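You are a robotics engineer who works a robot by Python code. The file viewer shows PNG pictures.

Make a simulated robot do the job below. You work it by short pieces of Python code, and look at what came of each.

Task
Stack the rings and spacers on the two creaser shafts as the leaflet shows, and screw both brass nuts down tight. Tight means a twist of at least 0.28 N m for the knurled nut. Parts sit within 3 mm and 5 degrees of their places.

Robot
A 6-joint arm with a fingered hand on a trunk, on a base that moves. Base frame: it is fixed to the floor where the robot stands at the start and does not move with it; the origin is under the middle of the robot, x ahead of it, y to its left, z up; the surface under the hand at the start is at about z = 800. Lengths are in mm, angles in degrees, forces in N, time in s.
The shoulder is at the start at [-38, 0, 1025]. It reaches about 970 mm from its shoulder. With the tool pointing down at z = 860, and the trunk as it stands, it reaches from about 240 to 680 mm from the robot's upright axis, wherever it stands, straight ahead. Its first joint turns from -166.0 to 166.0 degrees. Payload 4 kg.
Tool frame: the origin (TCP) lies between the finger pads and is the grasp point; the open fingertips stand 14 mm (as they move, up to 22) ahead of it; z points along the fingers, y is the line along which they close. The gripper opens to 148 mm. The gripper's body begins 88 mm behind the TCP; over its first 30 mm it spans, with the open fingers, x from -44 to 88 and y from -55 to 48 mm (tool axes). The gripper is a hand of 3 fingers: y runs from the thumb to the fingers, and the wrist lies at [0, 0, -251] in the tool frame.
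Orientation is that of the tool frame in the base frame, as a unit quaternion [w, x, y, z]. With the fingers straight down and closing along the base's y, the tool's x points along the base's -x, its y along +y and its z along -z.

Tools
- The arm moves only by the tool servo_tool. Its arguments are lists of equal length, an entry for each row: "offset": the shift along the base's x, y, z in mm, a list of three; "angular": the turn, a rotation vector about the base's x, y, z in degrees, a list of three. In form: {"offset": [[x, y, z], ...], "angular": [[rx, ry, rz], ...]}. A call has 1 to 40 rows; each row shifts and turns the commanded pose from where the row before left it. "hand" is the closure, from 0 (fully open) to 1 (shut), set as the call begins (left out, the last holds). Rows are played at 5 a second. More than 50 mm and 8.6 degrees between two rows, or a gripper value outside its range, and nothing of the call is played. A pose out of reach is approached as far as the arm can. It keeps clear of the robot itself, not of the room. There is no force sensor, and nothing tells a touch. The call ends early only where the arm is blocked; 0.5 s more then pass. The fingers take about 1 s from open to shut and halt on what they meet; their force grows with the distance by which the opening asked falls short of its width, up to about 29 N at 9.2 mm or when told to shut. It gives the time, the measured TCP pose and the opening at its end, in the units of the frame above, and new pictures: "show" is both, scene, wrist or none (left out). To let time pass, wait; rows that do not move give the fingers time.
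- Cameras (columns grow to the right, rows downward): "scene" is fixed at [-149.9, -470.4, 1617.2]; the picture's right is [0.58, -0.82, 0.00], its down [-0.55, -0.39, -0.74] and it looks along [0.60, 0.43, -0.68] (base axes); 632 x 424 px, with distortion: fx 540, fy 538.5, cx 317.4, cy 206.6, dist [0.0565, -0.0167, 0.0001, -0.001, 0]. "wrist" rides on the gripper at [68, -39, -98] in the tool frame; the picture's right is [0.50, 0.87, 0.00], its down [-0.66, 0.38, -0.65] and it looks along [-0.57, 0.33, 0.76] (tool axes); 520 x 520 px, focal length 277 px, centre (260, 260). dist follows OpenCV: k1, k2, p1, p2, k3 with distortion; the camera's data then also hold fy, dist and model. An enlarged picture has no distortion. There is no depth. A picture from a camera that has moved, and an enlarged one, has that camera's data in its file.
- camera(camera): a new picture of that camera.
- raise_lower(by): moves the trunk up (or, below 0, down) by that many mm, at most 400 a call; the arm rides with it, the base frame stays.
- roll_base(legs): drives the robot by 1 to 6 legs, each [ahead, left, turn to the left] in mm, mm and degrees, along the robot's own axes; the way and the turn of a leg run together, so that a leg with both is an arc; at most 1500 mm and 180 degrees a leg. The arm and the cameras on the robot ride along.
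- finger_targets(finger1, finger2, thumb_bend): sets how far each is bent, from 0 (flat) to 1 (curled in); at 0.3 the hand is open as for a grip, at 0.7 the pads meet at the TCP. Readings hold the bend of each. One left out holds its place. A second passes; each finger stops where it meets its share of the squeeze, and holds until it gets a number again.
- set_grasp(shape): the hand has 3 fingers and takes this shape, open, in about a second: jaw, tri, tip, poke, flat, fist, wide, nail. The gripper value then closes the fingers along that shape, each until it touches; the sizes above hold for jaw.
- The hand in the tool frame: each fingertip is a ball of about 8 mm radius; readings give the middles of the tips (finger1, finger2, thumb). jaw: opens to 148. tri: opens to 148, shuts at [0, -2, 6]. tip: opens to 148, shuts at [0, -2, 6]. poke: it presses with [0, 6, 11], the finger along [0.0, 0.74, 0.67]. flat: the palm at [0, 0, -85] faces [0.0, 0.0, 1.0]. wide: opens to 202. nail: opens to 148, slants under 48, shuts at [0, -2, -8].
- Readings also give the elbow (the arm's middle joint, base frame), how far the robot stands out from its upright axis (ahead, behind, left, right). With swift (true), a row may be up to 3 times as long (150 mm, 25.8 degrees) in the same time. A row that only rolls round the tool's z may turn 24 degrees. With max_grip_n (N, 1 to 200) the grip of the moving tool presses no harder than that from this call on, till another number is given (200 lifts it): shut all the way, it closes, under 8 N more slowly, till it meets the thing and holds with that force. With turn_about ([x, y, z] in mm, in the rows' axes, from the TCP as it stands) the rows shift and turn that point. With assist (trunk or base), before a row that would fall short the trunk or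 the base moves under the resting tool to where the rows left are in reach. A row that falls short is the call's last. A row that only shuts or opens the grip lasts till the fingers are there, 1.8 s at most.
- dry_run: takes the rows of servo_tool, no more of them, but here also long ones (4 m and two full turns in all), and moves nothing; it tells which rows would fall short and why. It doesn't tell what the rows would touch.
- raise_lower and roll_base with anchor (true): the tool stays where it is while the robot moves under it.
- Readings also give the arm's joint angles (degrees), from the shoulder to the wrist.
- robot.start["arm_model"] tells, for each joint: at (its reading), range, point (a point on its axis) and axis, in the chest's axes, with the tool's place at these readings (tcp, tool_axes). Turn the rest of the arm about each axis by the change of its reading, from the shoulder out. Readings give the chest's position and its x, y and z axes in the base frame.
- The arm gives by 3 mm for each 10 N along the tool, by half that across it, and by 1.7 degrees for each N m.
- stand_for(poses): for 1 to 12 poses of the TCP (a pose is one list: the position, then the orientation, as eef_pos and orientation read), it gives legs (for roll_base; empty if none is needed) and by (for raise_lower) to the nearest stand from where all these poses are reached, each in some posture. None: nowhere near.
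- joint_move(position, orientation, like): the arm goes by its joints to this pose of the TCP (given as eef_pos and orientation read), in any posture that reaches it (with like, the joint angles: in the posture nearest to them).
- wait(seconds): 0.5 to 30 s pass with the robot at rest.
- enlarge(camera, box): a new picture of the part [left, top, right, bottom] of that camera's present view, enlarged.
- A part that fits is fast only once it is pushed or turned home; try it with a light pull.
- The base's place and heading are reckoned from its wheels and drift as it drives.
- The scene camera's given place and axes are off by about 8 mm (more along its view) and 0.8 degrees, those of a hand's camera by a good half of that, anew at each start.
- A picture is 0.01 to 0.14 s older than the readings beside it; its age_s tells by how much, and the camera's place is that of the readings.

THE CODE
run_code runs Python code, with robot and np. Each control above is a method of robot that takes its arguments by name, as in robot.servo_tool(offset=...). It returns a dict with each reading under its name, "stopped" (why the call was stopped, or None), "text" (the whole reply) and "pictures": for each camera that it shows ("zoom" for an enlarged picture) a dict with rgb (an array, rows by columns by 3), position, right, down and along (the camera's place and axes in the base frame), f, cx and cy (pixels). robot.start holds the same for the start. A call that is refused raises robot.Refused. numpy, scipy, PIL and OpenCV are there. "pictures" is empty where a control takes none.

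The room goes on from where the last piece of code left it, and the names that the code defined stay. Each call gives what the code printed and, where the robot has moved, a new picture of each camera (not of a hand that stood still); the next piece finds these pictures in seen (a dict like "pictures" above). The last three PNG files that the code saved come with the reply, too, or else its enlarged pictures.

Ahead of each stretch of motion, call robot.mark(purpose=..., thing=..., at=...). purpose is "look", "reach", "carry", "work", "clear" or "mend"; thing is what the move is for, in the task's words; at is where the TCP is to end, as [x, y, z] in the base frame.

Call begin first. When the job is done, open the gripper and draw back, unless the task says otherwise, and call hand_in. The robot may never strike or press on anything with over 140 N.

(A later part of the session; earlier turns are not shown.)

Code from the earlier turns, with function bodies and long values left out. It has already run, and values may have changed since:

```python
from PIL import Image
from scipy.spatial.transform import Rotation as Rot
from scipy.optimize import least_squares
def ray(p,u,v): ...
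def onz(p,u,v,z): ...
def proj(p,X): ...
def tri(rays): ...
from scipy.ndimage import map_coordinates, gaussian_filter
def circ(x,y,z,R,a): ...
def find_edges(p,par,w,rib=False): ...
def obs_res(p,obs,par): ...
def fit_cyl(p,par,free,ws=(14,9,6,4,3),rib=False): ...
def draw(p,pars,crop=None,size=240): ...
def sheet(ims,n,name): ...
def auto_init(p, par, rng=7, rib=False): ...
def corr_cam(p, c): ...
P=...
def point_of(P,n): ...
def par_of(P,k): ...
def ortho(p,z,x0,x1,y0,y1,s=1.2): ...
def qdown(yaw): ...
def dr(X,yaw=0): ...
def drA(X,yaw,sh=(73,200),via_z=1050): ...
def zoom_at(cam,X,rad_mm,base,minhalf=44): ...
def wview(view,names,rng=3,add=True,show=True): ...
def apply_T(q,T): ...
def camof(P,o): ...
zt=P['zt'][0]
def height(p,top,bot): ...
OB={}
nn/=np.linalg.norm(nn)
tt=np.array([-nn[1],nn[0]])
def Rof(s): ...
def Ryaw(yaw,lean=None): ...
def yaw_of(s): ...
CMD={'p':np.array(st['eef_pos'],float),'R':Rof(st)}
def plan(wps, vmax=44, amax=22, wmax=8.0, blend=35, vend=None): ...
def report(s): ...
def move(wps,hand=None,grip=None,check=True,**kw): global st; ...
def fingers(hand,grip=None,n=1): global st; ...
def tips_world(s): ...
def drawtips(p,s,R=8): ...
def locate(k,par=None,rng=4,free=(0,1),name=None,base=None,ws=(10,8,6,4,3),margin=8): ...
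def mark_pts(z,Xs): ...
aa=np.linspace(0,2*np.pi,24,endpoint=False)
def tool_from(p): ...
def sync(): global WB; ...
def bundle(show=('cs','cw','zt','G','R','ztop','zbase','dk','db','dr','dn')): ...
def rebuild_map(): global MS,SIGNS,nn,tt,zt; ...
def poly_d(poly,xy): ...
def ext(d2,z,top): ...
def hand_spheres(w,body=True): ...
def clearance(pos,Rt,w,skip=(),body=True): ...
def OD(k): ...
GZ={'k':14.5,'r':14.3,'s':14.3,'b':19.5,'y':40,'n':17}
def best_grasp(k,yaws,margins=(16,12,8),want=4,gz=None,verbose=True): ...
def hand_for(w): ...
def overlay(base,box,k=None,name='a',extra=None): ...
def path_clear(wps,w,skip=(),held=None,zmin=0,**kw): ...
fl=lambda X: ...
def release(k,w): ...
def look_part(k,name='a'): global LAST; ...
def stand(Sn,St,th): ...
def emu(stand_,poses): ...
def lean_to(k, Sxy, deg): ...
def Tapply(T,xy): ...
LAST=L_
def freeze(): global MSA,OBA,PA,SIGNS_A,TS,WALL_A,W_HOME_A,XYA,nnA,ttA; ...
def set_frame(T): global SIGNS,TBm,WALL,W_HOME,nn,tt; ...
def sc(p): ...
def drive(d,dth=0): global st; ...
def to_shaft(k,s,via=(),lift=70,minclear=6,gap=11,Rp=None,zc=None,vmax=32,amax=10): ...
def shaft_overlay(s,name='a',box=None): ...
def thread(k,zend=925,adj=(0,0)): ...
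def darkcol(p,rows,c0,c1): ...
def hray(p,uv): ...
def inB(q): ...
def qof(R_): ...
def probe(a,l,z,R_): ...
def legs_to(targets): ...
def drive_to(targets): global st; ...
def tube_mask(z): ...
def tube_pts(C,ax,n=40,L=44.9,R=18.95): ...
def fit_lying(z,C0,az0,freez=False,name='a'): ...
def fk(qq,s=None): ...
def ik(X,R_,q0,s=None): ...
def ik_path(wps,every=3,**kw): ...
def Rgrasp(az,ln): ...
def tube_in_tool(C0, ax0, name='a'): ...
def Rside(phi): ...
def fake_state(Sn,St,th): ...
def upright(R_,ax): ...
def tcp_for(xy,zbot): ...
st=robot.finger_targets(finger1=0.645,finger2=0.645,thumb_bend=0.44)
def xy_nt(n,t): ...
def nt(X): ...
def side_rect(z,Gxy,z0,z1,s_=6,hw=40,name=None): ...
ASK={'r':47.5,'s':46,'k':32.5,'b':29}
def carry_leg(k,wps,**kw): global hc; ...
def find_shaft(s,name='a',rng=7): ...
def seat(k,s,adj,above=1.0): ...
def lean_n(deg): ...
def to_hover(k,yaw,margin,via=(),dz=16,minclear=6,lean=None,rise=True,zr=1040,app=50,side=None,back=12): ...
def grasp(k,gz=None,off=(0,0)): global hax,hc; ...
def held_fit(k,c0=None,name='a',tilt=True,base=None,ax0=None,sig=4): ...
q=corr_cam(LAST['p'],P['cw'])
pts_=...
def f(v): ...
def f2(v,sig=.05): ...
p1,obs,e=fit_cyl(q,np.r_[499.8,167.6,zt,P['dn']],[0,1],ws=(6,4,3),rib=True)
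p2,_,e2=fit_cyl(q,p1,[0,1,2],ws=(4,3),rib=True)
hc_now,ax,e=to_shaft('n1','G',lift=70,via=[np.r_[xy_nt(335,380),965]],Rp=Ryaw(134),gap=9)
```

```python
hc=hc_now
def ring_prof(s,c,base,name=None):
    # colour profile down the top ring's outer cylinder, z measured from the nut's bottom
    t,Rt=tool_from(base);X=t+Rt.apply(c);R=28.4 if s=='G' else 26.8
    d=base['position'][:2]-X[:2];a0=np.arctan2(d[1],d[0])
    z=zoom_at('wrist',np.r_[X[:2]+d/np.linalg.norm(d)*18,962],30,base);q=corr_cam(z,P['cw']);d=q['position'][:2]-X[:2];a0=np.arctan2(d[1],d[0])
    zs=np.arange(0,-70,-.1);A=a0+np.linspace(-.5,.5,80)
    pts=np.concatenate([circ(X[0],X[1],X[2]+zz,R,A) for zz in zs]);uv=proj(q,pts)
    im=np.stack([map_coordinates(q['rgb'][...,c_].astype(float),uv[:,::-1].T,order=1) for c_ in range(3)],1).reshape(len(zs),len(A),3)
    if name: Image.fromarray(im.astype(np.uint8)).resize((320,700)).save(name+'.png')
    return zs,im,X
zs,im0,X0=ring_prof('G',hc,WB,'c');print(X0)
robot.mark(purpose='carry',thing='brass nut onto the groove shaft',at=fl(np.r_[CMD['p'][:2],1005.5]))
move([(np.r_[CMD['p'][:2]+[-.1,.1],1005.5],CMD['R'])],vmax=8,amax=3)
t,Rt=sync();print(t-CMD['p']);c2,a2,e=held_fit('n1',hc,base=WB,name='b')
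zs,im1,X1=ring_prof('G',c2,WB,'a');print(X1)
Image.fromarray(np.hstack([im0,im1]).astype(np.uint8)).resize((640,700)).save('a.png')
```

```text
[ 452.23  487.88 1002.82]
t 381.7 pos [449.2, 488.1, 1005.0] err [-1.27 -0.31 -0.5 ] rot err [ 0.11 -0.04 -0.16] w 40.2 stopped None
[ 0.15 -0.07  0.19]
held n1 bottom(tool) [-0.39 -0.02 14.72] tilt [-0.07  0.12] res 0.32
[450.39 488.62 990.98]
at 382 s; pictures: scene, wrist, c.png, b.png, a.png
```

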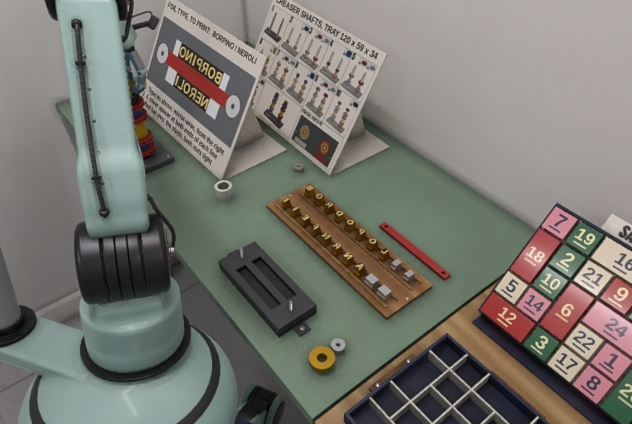

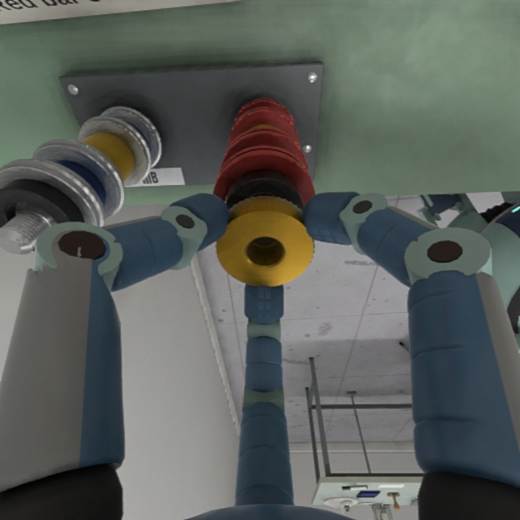

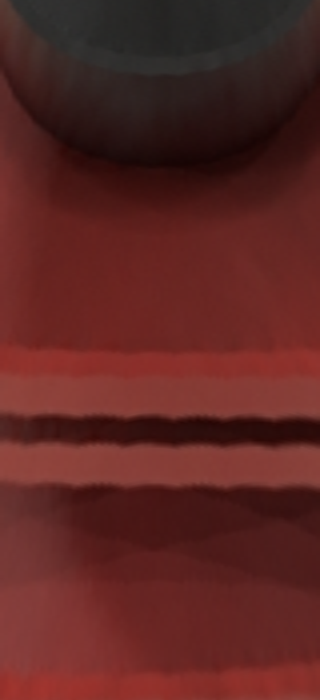

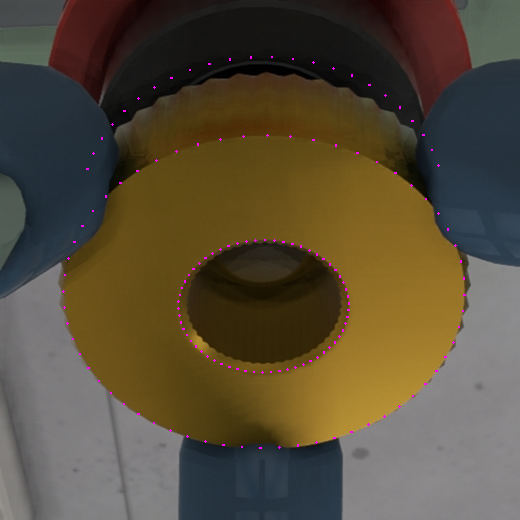

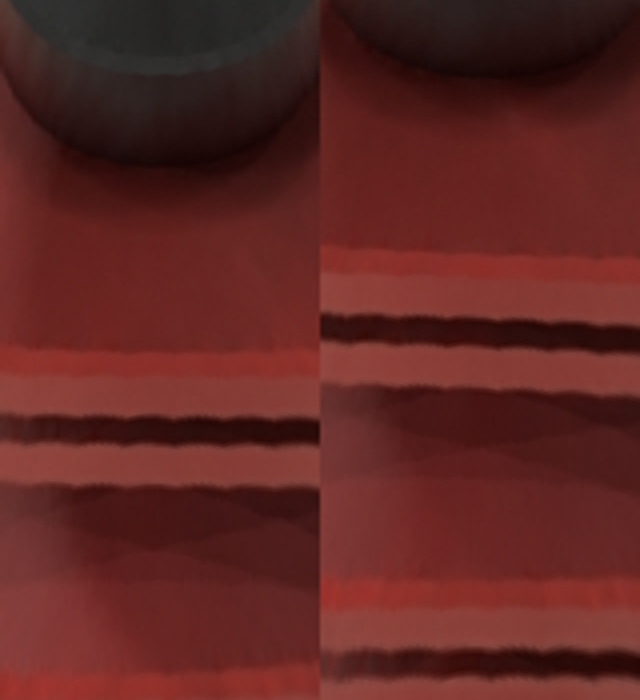

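```python
def stud_depth(c,base,name='a',guess=None):
    t,Rt=tool_from(base);X=t+Rt.apply(c);top=X[2]+16
    z=zoom_at('wrist',np.r_[X[:2],top-3],12,base);q=corr_cam(z,P['cw']);d=q['position'][:2]-X[:2];a0=np.arctan2(d[1],d[0])
    ds=np.arange(-5,14,.05);A=a0+np.pi+np.linspace(-.9,.9,40)
    g=gaussian_filter(np.log(q['rgb'].astype(float)+6),(1.2,1.2,0))
    def samp(r,dd): 
        uv=proj(q,circ(X[0],X[1],top-dd,r,A));return np.stack([map_coordinates(g[...,c_],uv[:,::-1].T,order=1) for c_ in range(3)],1)
    im=np.array([samp(4.9,dd) for dd in ds]);pr=np.linalg.norm(np.gradient(im.mean(1),axis=0),axis=1)
    pk=[i for i in range(1,len(ds)-1) if pr[i]>pr[i-1] and pr[i]>=pr[i+1]];pk.sort(key=lambda i:-pr[i])
    out=[(round(ds[i],2),round(pr[i]*100,1)) for i in pk[:5]];print('stud depth candidates',[(float(a),float(b)) for a,b in out])
    zz=dict(z);zz['rgb']=np.clip(255*(z['rgb']/255.)**.6,0,255).astype(np.uint8)
    dd=out[0][0] if guess is None else min(out[:4],key=lambda o:abs(o[0]-guess))[0]
    if name: mark_pts(zz,circ(X[0],X[1],top-dd,4.9,aa)) .save(name+'.png')
    return dd
stud_depth(c2,WB,guess=11)
```

```text
stud depth candidates [(-3.3, 9.2), (11.0, 6.2), (8.55, 3.3), (10.15, 3.1), (7.2, 2.6)]
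at 382 s; pictures: a.png
```

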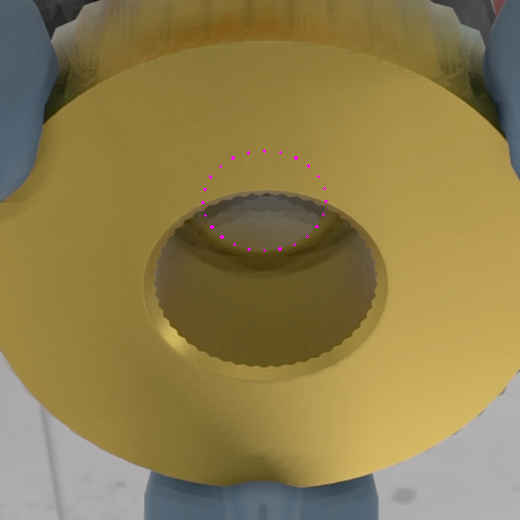

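```python
def rows(off,an,hand=None,grip=None):
    global st
    off=np.array(off,float);an=np.array(an,float)
    t=robot.dry_run(offset=off.tolist(),angular=an.tolist())['text']
    if 'every row' not in t: raise RuntimeError(t)
    a=dict(offset=off.tolist(),angular=an.tolist())
    if hand is not None: a['hand']=float(hand)
    if grip is not None: a['max_grip_n']=grip
    st=robot.servo_tool(**a);CMD['p']=CMD['p']+off.sum(0)
    for v in an: CMD['R']=Rot.from_rotvec(np.radians(v))*CMD['R']
    report(st);print('  J7',st['joint angles'][6],st['fingertips'])
    if st['stopped']: print(st['text']);raise RuntimeError('stopped')
def prof(total,top=23.5):
    T=abs(total)
    for n in range(1,41):
        w=np.minimum(1,np.minimum(np.arange(n)+.9,np.arange(n)[::-1]+.9)/2.0)
        v=w/w.sum()*T
        if v.max()<=top: return np.sign(total)*v
def turn(total,dz=0,dz0=0,top=23.5,hand=None):
    v=prof(total,top);off=np.zeros((len(v),3));off[:,2]=dz*v/v.sum();k=min(3,len(v));off[:k,2]+=dz0/k
    rows(off,np.c_[np.zeros((len(v),2)),v],hand=hand)
robot.mark(purpose='work',thing='brass nut on the groove shaft',at=fl(CMD['p']-[0,0,4]))
try:
    turn(-328,dz=-1.8,dz0=-2.2)
except robot.Refused as ex: print('refused',ex)
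t,Rt=sync();print(t-CMD['p']);c2,a2,e=held_fit('n1',hc,base=WB,name='b');stud_depth(c2,WB,guess=8)
```

```text
t 385.3 pos [450.4, 487.9, 1001.0] err [-0.07 -0.51 -0.5 ] rot err [ 0.14  0.21 -0.01] w 40.4 stopped None
  J7 162.4 [[23.2, 12.5, 4.2], [-22.3, 12.3, 5.0], [-0.1, -27.1, 5.7]]
[-0.99  0.66 -0.75]
held n1 bottom(tool) [-0.31 -0.35 14.66] tilt [-0.14  0.55] res 0.22
stud depth candidates [(5.9, 12.7), (-3.35, 9.7), (-3.75, 4.9), (3.65, 3.9), (2.4, 2.6)]
at 385 s; pictures: scene, wrist, b.png, a.png
```

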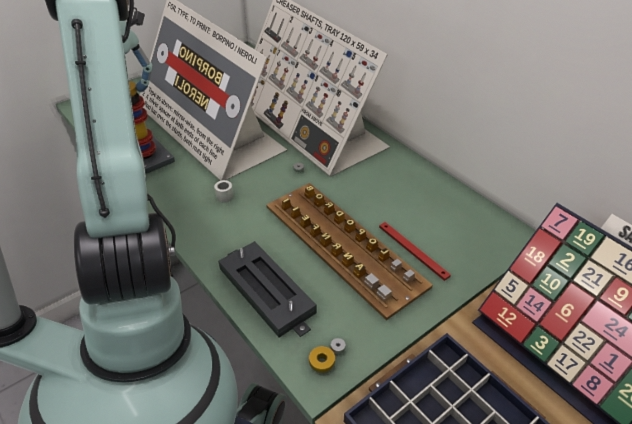

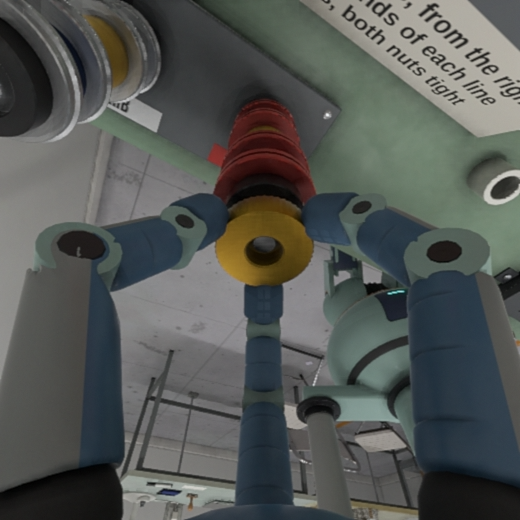

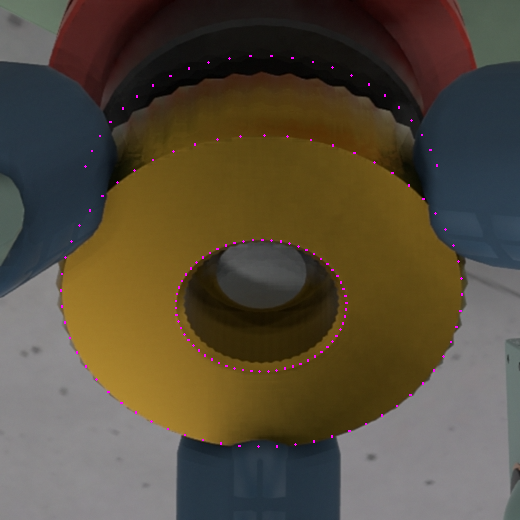

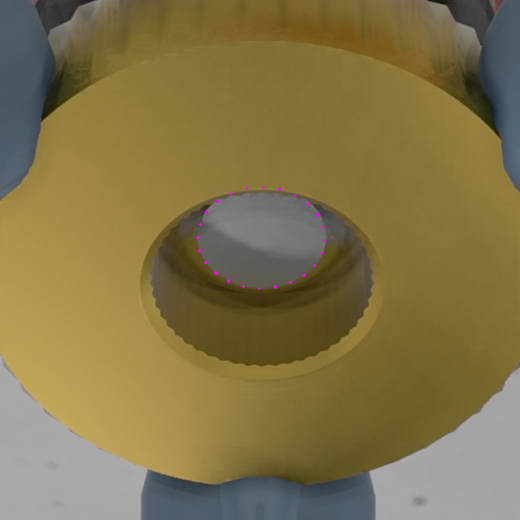

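```python
def stroke(total,hand,dz=0,dz0=0,top=23.5,dxy=(0,0),grip=None):
    v=prof(total,top);off=np.zeros((len(v)+1,3));off[1:,2]=dz*v/v.sum();k=min(3,len(v));off[1:1+k,2]+=dz0/k;off[1:,:2]=np.outer(v/v.sum(),dxy)
    rows(off,np.c_[np.zeros((len(v)+1,2)),np.r_[0,v]],hand=hand,grip=grip)
def meas(k,guess):
    t,Rt=sync();c,a_,e=held_fit(k,hc,base=WB,name='b',sig=1);dd=stud_depth(c,WB,guess=guess);print('  reading-cmd',t-CMD['p'],'cmd',CMD['p'],'depth',dd,'nut bottom by cmd',round(CMD['p'][2]-c[2],2),'by stud',round(995.6+dd-16,2));return c,dd
stroke(328,hand_for(53))
c,dd=meas('n1',5.9)
```

```text
t 389.8 pos [451.6, 487.2, 1001.7] err [ 1.13 -1.21  0.2 ] rot err [ 0.08 -0.41  0.1 ] w 54.7 stopped None
  J7 -165.4 [[29.9, 17.1, 5.8], [-29.9, 17.0, 5.9], [0.1, -33.8, 5.0]]
held n1 bottom(tool) [-0.9   0.77 15.72] tilt [ 0.26 -0.02] res 0.23
stud depth candidates [(6.0, 14.9), (-3.3, 8.7), (3.7, 3.9), (2.45, 2.8), (11.3, 1.5)]
  reading-cmd [ 0.93 -0.56 -0.35] cmd [ 450.47  488.41 1001.5 ] depth 6.0 nut bottom by cmd 985.78 by stud 985.6
at 390 s; pictures: scene, wrist, b.png, a.png
```

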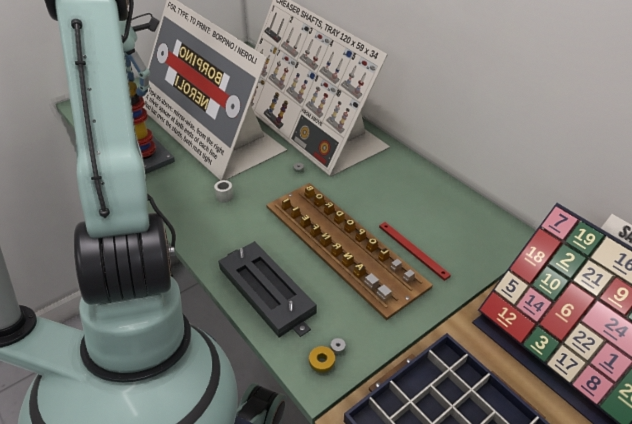

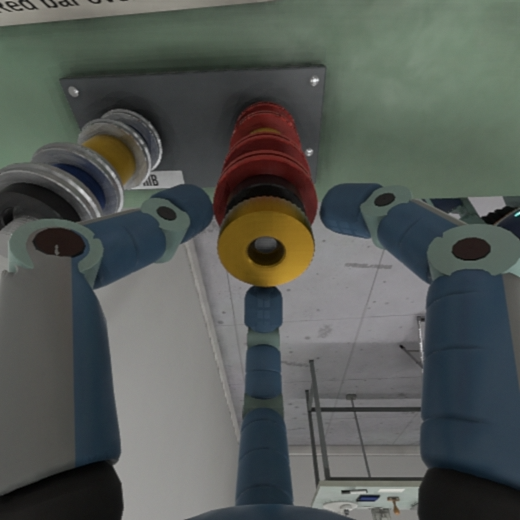

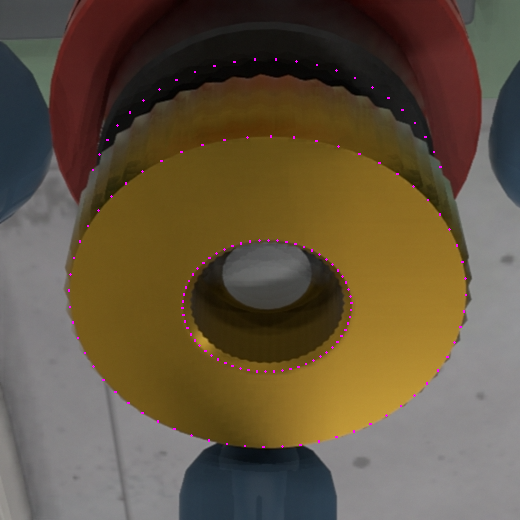

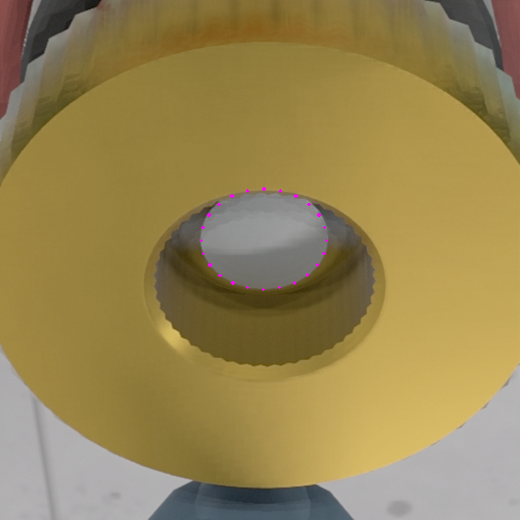

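```python
hc=np.array([-.3,0,15.5])
robot.mark(purpose='work',thing='brass nut on the groove shaft',at=fl(CMD['p']-[0,0,4]))
stroke(-328,hand_for(35),dz=-3.8,dxy=(-.4,0))
c,dd=meas('n1',2.5)
```

```text
t 394.5 pos [450.2, 486.7, 998.0] err [ 0.13 -1.71  0.3 ] rot err [ 0.21 -0.14 -0.36] w 41.5 stopped None
  J7 162.9 [[22.4, 13.2, 5.1], [-23.0, 12.9, 5.2], [-0.1, -26.4, 5.2]]
held n1 bottom(tool) [-0.85 -0.26 14.37] tilt [-0.07  0.31] res 0.26
stud depth candidates [(4.05, 15.8), (-3.35, 8.4), (1.95, 4.2), (0.75, 2.9), (5.8, 2.6)]
  reading-cmd [ 0.67 -0.31  0.71] cmd [450.07 488.41 997.7 ] depth 1.95 nut bottom by cmd 983.33 by stud 981.55
at 394 s; pictures: scene, wrist, b.png, a.png
```

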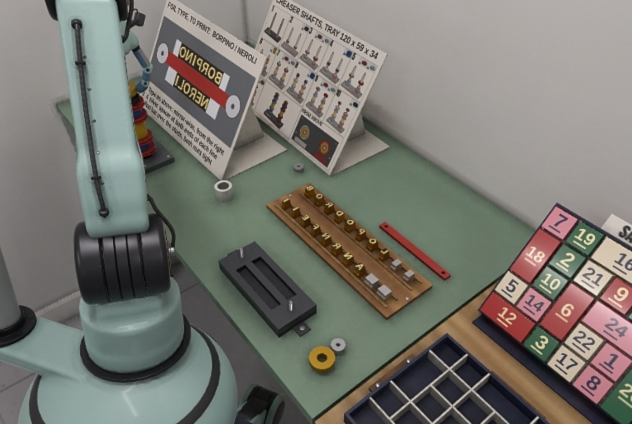

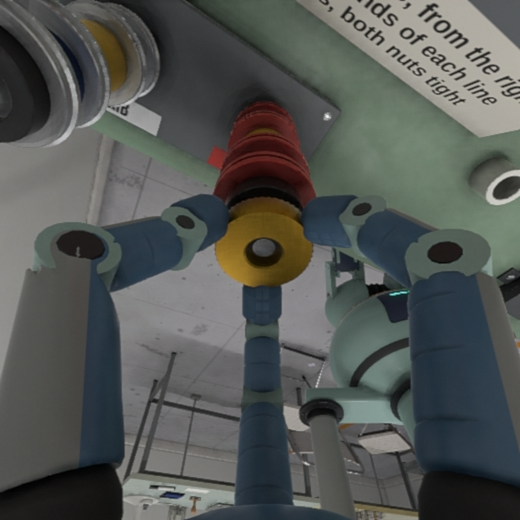

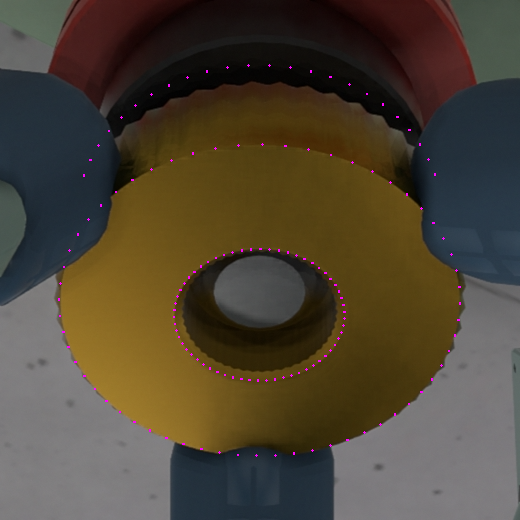

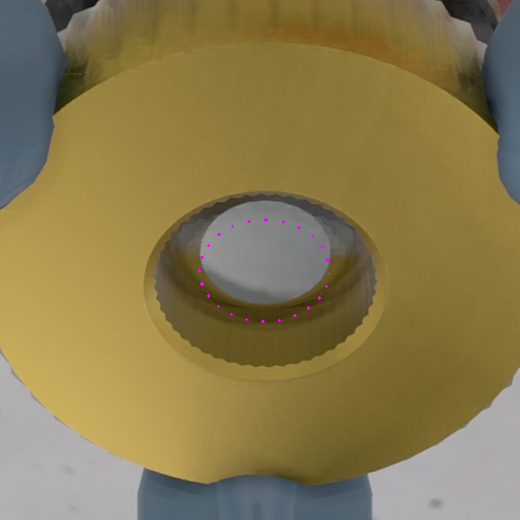

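```python
def stud_depth(c,base,name='a',guess=None):
    t,Rt=tool_from(base);X=t+Rt.apply(c);top=X[2]+16
    z=zoom_at('wrist',np.r_[X[:2],top-1],12,base);q=corr_cam(z,P['cw']);d=q['position'][:2]-X[:2];a0=np.arctan2(d[1],d[0])
    ds=np.arange(-6,14,.05);A=a0+np.pi+np.linspace(-.9,.9,40) if guess>4.5 else np.linspace(0,2*np.pi,90,endpoint=False)
    g=gaussian_filter(np.log(q['rgb'].astype(float)+6),(1.2,1.2,0))
    def samp(r,dd): 
        uv=proj(q,circ(X[0],X[1],top-dd,r,A));return np.stack([map_coordinates(g[...,c_],uv[:,::-1].T,order=1) for c_ in range(3)],1)
    pr=np.array([np.linalg.norm(samp(4.75,dd)-samp(5.15,dd),axis=1).mean() for dd in ds])
    pk=[i for i in range(1,len(ds)-1) if pr[i]>pr[i-1] and pr[i]>=pr[i+1] and abs(ds[i]-guess)<3];pk.sort(key=lambda i:-pr[i])
    out=[(float(round(ds[i],2)),float(round(pr[i]*100,1))) for i in pk[:3]];print('  stud depth candidates',out)
    zz=dict(z);zz['rgb']=np.clip(255*(z['rgb']/255.)**.6,0,255).astype(np.uint8);dd=out[0][0]
    if name: mark_pts(zz,circ(X[0],X[1],top-dd,4.9,aa)) .save(name+'.png')
    return dd
dd=stud_depth(c,WB,guess=4)
robot.mark(purpose='work',thing='brass nut on the groove shaft',at=fl(CMD['p']-[0,0,2.6]))
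for i in range(2):
    stroke(328,hand_for(53),dz=1.1 if i==0 else 0,dxy=(-.5,.3) if i==0 else (0,0))
    c,dd=meas('n1',dd)
    stroke(-328,hand_for(35),dz=-1.82)
    c,dd=meas('n1',dd-1.8)
```

```text
stud depth candidates [(4.25, 124.2), (5.45, 42.3), (2.1, 28.5)]
t 398.9 pos [450.3, 486.6, 998.5] err [ 0.73 -2.11 -0.3 ] rot err [-0.06  0.15 -0.05] w 53.1 stopped None
  J7 -165.5 [[29.6, 16.7, 6.4], [-29.9, 17.3, 5.9], [0.4, -33.1, 6.5]]
held n1 bottom(tool) [-0.99  0.39 15.09] tilt [-0.05  0.29] res 0.23
  stud depth candidates [(4.3, 141.5), (2.2, 34.1)]
  reading-cmd [ 1.49 -0.69  0.79] cmd [449.57 488.71 998.8 ] depth 4.3 nut bottom by cmd 983.71 by stud 983.9
t 403.9 pos [451.3, 487.6, 996.8] err [ 1.73 -1.11 -0.18] rot err [ 0.23 -0.03 -0.25] w 39.8 stopped None
  J7 162.7 [[22.3, 13.1, 4.7], [-24.3, 14.1, 4.7], [0.4, -26.4, 5.3]]
held n1 bottom(tool) [-1.03  0.2  14.37] tilt [-0.05  0.23] res 0.17
  stud depth candidates [(2.4, 115.2), (0.4, 29.1), (4.6, 18.6)]
  reading-cmd [ 0.84 -0.81 -0.47] cmd [449.57 488.71 996.98] depth 2.4 nut bottom by cmd 982.61 by stud 982.0
t 408.5 pos [451.1, 488.4, 997.1] err [ 1.53 -0.31  0.12] rot err [0.15 0.06 0.1 ] w 53.4 stopped None
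  J7 -165.4 [[30.0, 16.5, 5.9], [-29.7, 17.1, 6.2], [-0.3, -35.2, 5.9]]
held n1 bottom(tool) [ 0.13  0.81 15.58] tilt [0.03 0.18] res 0.31
  stud depth candidates [(2.45, 139.1), (0.4, 33.0), (4.65, 22.1)]
  reading-cmd [2.16 0.22 0.94] cmd [449.57 488.71 996.98] depth 2.45 nut bottom by cmd 981.4 by stud 982.05
t 413.0 pos [450.8, 489.2, 995.9] err [1.23 0.49 0.74] rot err [ 0.11 -0.01 -0.01] w 40.4 stopped None
  J7 162.6 [[23.2, 12.8, 4.6], [-23.4, 12.7, 5.3], [0.1, -26.5, 5.2]]
held n1 bottom(tool) [ 0.04  0.13 14.92] tilt [-0.05  0.36] res 0.16
  stud depth candidates [(0.5, 91.6), (-1.45, 27.6), (2.9, 21.4)]
  reading-cmd [ 0.37 -0.65  1.3 ] cmd [449.57 488.71 995.16] depth 0.5 nut bottom by cmd 980.24 by stud 980.1
at 413 s; pictures: scene, wrist, b.png, a.png
```

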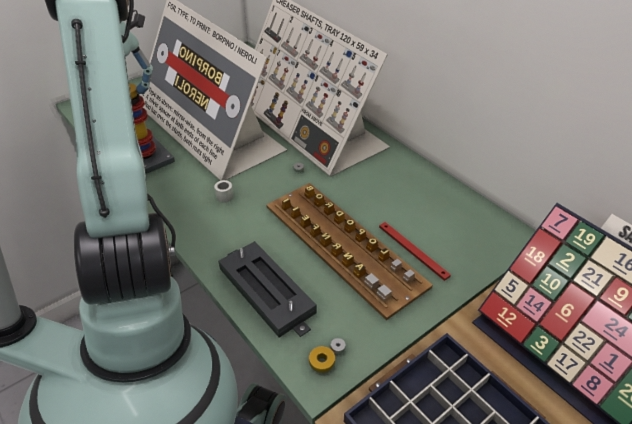

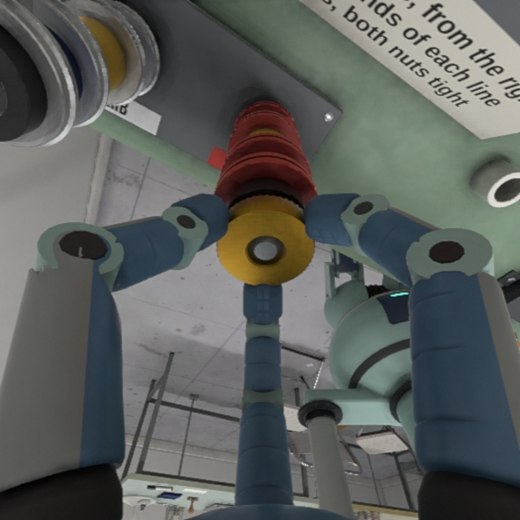

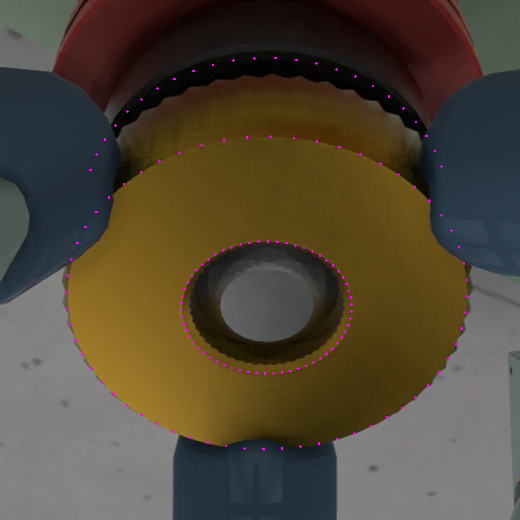

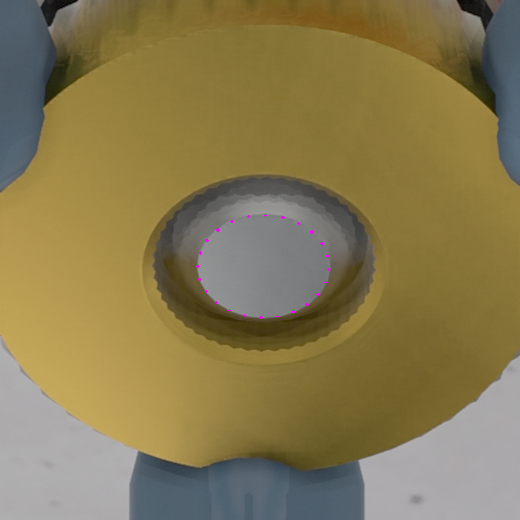

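```python
robot.mark(purpose='work',thing='brass nut on the groove shaft',at=fl(CMD['p']-[0,0,1.8]))
stroke(328,hand_for(53))
c,dd=meas('n1',dd)
stroke(-328,hand_for(35),dz=-1.82,grip=15)
c,dd=meas('n1',dd-1.8)
```

```text
t 417.4 pos [450.9, 488.2, 997.7] err [ 1.33 -0.51  2.54] rot err [-0.2  -0.17 -0.16] w 55.2 stopped None
  J7 -165.1 [[30.1, 18.7, 5.7], [-28.7, 16.9, 6.4], [0.0, -35.8, 5.2]]
held n1 bottom(tool) [-0.62  0.49 16.22] tilt [-0.03 -0.09] res 0.24
  stud depth candidates [(0.55, 112.8), (-1.45, 31.4), (2.95, 22.5)]
  reading-cmd [ 1.6  -0.2   1.88] cmd [449.57 488.71 995.16] depth 0.55 nut bottom by cmd 978.94 by stud 980.15
t 421.7 pos [450.7, 488.5, 994.9] err [ 1.13 -0.21  1.56] rot err [ 0.13  0.1  -0.14] w 40.8 stopped None
  J7 162.6 [[22.8, 13.3, 4.8], [-23.8, 13.6, 4.8], [-0.6, -25.6, 4.9]]
held n1 bottom(tool) [-0.06 -0.04 15.82] tilt [-0.07  0.34] res 0.14
  stud depth candidates [(-1.25, 77.3), (-3.3, 39.8), (0.95, 4.6)]
  reading-cmd [ 1.28 -1.28  1.77] cmd [449.57 488.71 993.34] depth -1.25 nut bottom by cmd 977.52 by stud 978.35
at 422 s; pictures: scene, wrist, b.png, a.png
```

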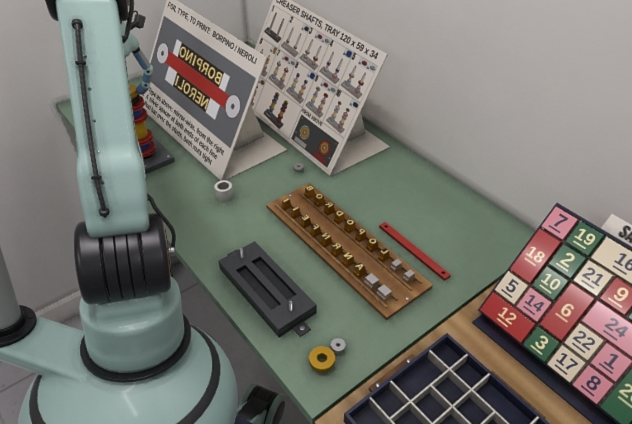

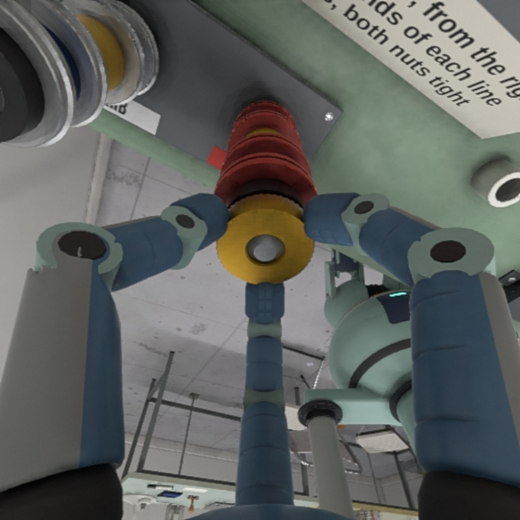

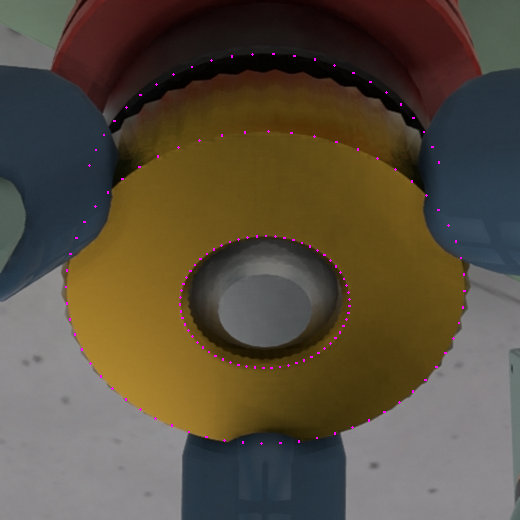

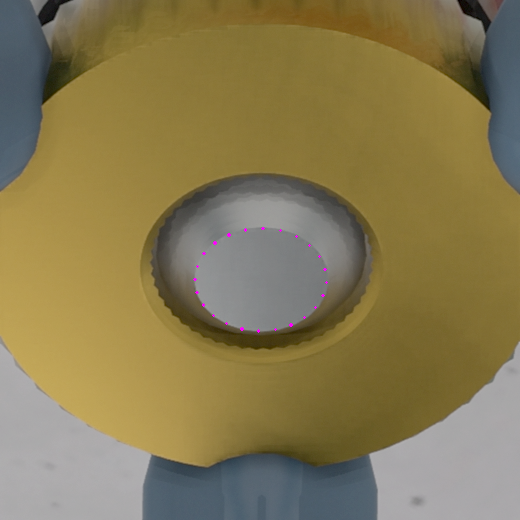

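```python
robot.mark(purpose='work',thing='brass nut on the groove shaft',at=fl(CMD['p']-[0,0,2]))
stroke(328,hand_for(53),dz=-.8)
c,dd=meas('n1',dd)
stroke(-200,hand_for(35),dz=-1.1,grip=15)
c,dd=meas('n1',dd-1.0)
```

```text
t 426.1 pos [450.9, 487.3, 993.4] err [ 1.33 -1.41  0.86] rot err [ 0.06 -0.15  0.1 ] w 54.1 stopped None
  J7 -165.3 [[29.8, 16.5, 4.9], [-29.7, 18.6, 6.8], [-0.1, -34.9, 5.9]]
held n1 bottom(tool) [-0.53  0.76 14.94] tilt [ 0.08 -0.03] res 0.16
  stud depth candidates [(-1.25, 95.0), (-3.2, 44.6)]
  reading-cmd [ 1.05 -0.82  0.8 ] cmd [449.57 488.71 992.54] depth -1.25 nut bottom by cmd 977.6 by stud 978.35
t 429.4 pos [451.8, 490.7, 993.3] err [2.23 1.99 1.86] rot err [0.16 0.03 0.24] w 40.3 stopped None
  J7 34.2 [[16.9, 16.0, 3.1], [-10.9, 21.5, 2.5], [-0.2, -29.5, 5.5]]
held n1 bottom(tool) [-1.74 -3.87 14.86] tilt [-0.1   0.02] res 0.16
  stud depth candidates [(-1.75, 100.4), (-3.4, 49.4), (-4.9, 21.5)]
  reading-cmd [3.62 3.21 1.96] cmd [449.57 488.71 991.44] depth -1.75 nut bottom by cmd 976.58 by stud 977.85
at 429 s; pictures: scene, wrist, b.png, a.png
```

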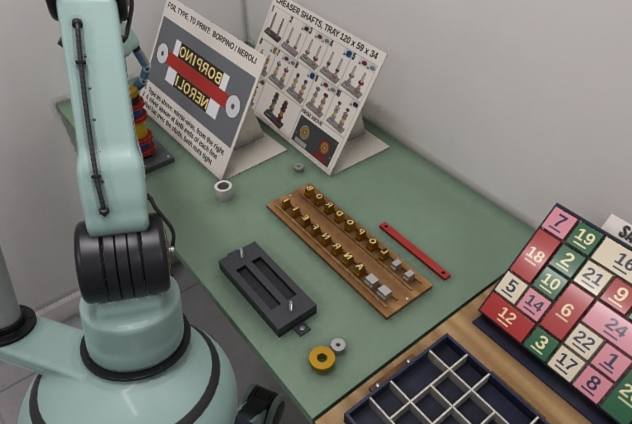

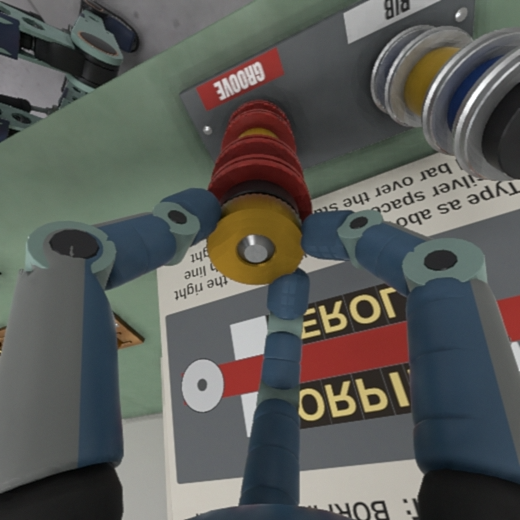

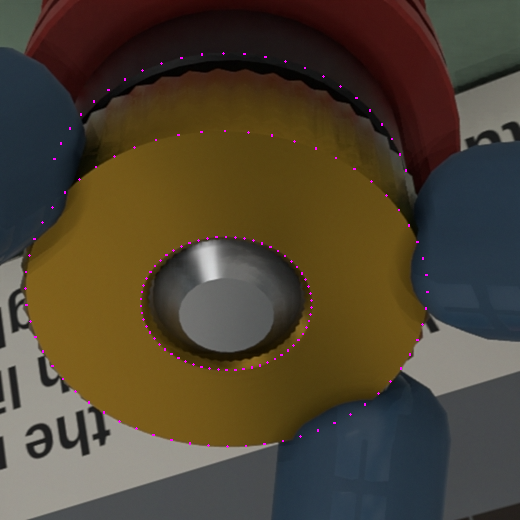

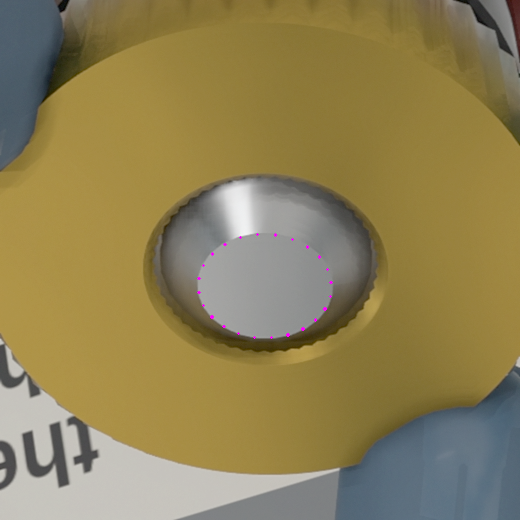

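```python
import cv2
print(SIGNS,st['joint angles'])
def knurl(c,base):
    t,Rt=tool_from(base);X=t+Rt.apply(c);z=zoom_at('wrist',X+[0,0,10],28,base);return z,X
B0=WB;K0=knurl(c,WB);J0=list(st['joint angles'])
robot.mark(purpose='work',thing='brass nut on the groove shaft',at=fl(CMD['p']))
fingers(hand_for(53));print(st['joint angles'])
c,dd=meas('n1',dd);B1=WB;K1=knurl(c,WB)
Image.fromarray(np.hstack([B0['rgb'],B1['rgb']])).save('c.png')
```

```text
[(np.float64(418.2404694276734), np.float64(559.2404694276734), 1066, np.float64(604.2404694276734), np.float64(389.3041932739391), np.float64(827.3041932739392)), (np.float64(634.2057252324163), np.float64(784.9960416902499), np.float64(1063.367394985114), np.float64(815.6321823546191), np.float64(254.23614134266862), np.float64(654.2361413426687)), (np.float64(569.9899036241948), np.float64(734.9899036241948), 1000, np.float64(814.9899036241948), np.float64(-703.455599592481), np.float64(-211.45559959248106))] [-37.5, 18.4, 0.0, 85.2, -6.9, 67.7, 34.2]
t 430.8 pos [450.0, 488.6, 991.8] err [ 0.43 -0.11  0.36] rot err [ 0.03  0.25 -0.17] w 54.1 stopped None
[[29.9, 18.5, 6.2], [-31.2, 18.1, 6.5], [0.2, -35.0, 6.2]] [0.56, 0.55, 0.55]
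[-37.6, 18.2, 0.0, 85.7, -6.9, 67.7, 34.7]
held n1 bottom(tool) [ 0.17 -0.23 14.34] tilt [0.01 0.05] res 0.2
  stud depth candidates [(-1.65, 91.2), (-3.35, 48.3)]
  reading-cmd [ 0.42 -1.51  1.  ] cmd [449.57 488.71 991.44] depth -1.65 nut bottom by cmd 977.1 by stud 977.95
at 431 s; pictures: scene, wrist, b.png, a.png, c.png
```

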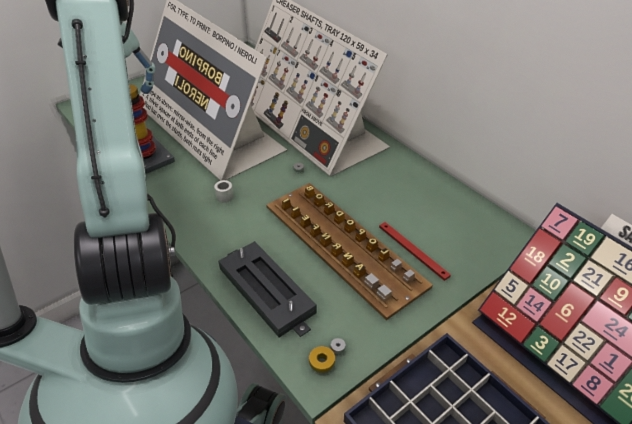

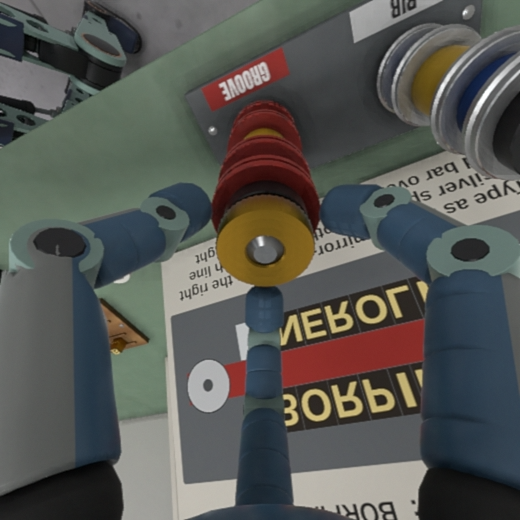

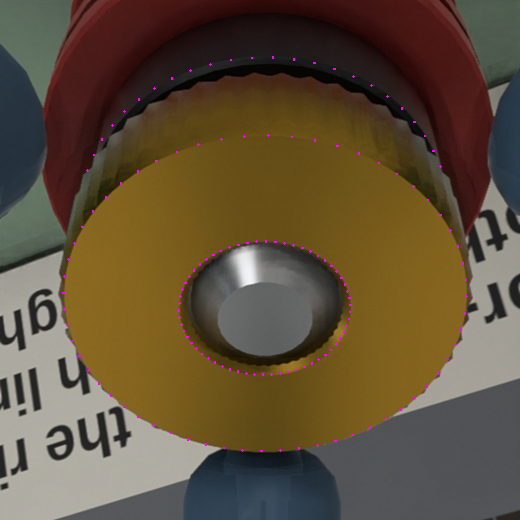

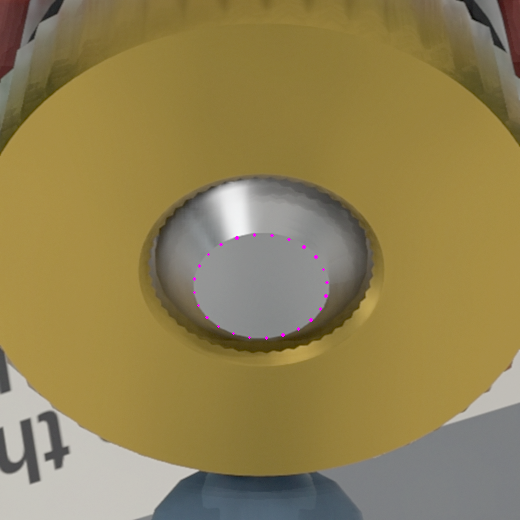

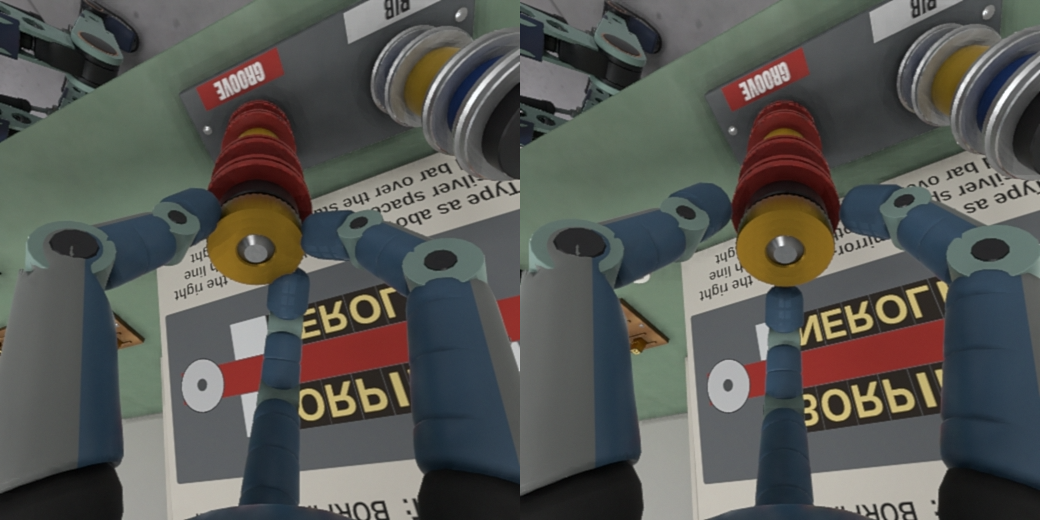

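```python
def cam_motion(A,B,name=None):
    # motion of the hand between wrist pictures A and B, from static scene features with known depth
    ga,gb=[cv2.cvtColor(p['rgb'],cv2.COLOR_RGB2GRAY) for p in (A,B)]
    m=np.full(ga.shape,255,np.uint8)
    for poly in ([(0,205),(190,170),(200,90),(320,90),(335,190),(520,200),(520,520),(385,520),(385,300),(335,285),(325,520),(215,520),(225,300),(200,270),(135,300),(135,520),(0,520)],): cv2.fillPoly(m,[np.array(poly,np.int32)],0)
    pa=cv2.goodFeaturesToTrack(ga,400,.01,5,mask=m);kw=dict(winSize=(15,15),maxLevel=2)
    pb,s1,_=cv2.calcOpticalFlowPyrLK(ga,gb,pa,None,**kw);pc,s2,_=cv2.calcOpticalFlowPyrLK(gb,ga,pb,None,**kw)
    ok=(s1.ravel()>0)&(s2.ravel()>0)&(np.linalg.norm(pc-pa,axis=2).ravel()<.2);pa=pa[ok,0];pb=pb[ok,0]
    q=corr_cam(A,P['cw']);t,Rt=tool_from(A);Xs=[];keep=[];kinds=[]
    nb,ntop,ztp,nf,t0,t1=SIGNS[0]
    for i,(u,v) in enumerate(pa):
        o,d=ray(q,u,v);X=None
        N=np.r_[nn*(ztp-zt),-(ntop-nb)];s_=(N@(np.r_[nn*nb,zt]-o))/(N@d);Y=o+d*s_
        if s_>0 and zt<Y[2]<ztp and t0<Y[:2]@tt<t1: X=Y;kd=0
        elif d[2]<-.15:
            Y=o+d*(819-o[2])/d[2];near=[np.linalg.norm(np.cross(np.r_[P[s],zz]-o,d))/np.linalg.norm(d) for s in 'GR' for zz in range(820,1000,10)]
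            if min(near)<34: continue
            if poly_d(OB['plate'][0],Y[None,:2])[0]<2: X=Y;kd=1
            elif nt(o+d*(zt-o[2])/d[2])[0]<205: X=o+d*(120-o[2])/d[2];kd=2
        if X is not None: Xs.append(X);keep.append(i);kinds.append(kd)
    Xs=np.array(Xs);pb=pb[keep]
    def f(v):
        M=Rot.from_rotvec(np.radians(v[3:]));return (proj(q,M.inv().apply(Xs-t-v[:3])+t)-pb).ravel()
    r=least_squares(f,np.zeros(6),loss='cauchy',f_scale=.3);C=np.linalg.inv(r.jac.T@r.jac)*np.median(r.fun**2)*2.2
    print('hand moved',r.x[:3].round(2),'turned',r.x[3:].round(3),'sd',np.sqrt(np.diag(C))[3:].round(3),'n',np.bincount(kinds),'res',np.median(np.abs(r.fun)).round(2),'-> torque ~ %.2f N m'%(-r.x[5]/1.7));return r.x
cam_motion(B0,B1)
print(robot.start['arm_model'])
```

```text
hand moved [-2.47 -3.2  -0.5 ] turned [-0.22  0.1  -0.5 ] sd [0. 0. 0.] n [136  27  46] res 0.05 -> torque ~ 0.29 N m
{'at': [-27.39, 4.45, 0.0, 80.17, -4.96, 85.77, -62.66], 'range': [[-164.0, 164.0], [-84.0, 118.0], [0.0, 0.0], [2.0, 147.0], [-164.0, 164.0], [-115.0, 115.0], [-172.0, 172.0]], 'point': [[30.0, 0.0, -167.5], [30.0, 0.0, 0.0], [37.7, 4.0, 112.0], [89.5, 30.8, 370.3], [184.1, 79.8, 418.5], [391.8, 187.4, 440.6], [404.9, 187.5, 371.8]], 'axis': [[0.0, 0.0, -1.0], [-0.46, 0.8879, 0.0], [0.0, 0.0, 0.0], [-0.46, 0.8879, 0.0], [0.884, 0.458, 0.0937], [-0.4511, 0.8883, -0.086], [0.1875, 0.0001, -0.9823]], 'slides': [False, False, False, False, False, False, False], 'tcp': [438.8, 187.5, 194.3], 'tool_axes': [[-0.9823, 0.0, -0.1875], [0.0, 1.0, 0.0001], [0.1875, 0.0001, -0.9823]]}
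at 431 s; pictures: none, as the robot has not moved
```

```python
robot.mark(purpose='work',thing='brass nut on the groove shaft',at=fl(CMD['p']))
stroke(-48,hand_for(33),top=12,grip=200)
c,dd=meas('n1',dd);B2=WB
cam_motion_ref=None
print('J7 lag',34.7+48-st['joint angles'][6])
```

```text
t 433.3 pos [451.0, 490.5, 990.8] err [ 1.43  1.79 -0.64] rot err [0.03 0.16 1.16] w 38.7 stopped None
  J7 81.4 [[22.8, 2.2, 3.2], [-14.7, 23.4, 4.1], [-0.1, -25.6, 5.0]]
held n1 bottom(tool) [-1.81  1.55 15.6 ] tilt [0.58 7.95] res 0.76
  stud depth candidates [(-4.6, 24.2), (-0.05, 18.8), (-1.3, 15.6)]
  reading-cmd [ 0.79  1.81 -0.5 ] cmd [449.57 488.71 991.44] depth -4.6 nut bottom by cmd 975.84 by stud 975.0
J7 lag 1.2999999999999972
at 433 s; pictures: scene, wrist, b.png, a.png
```

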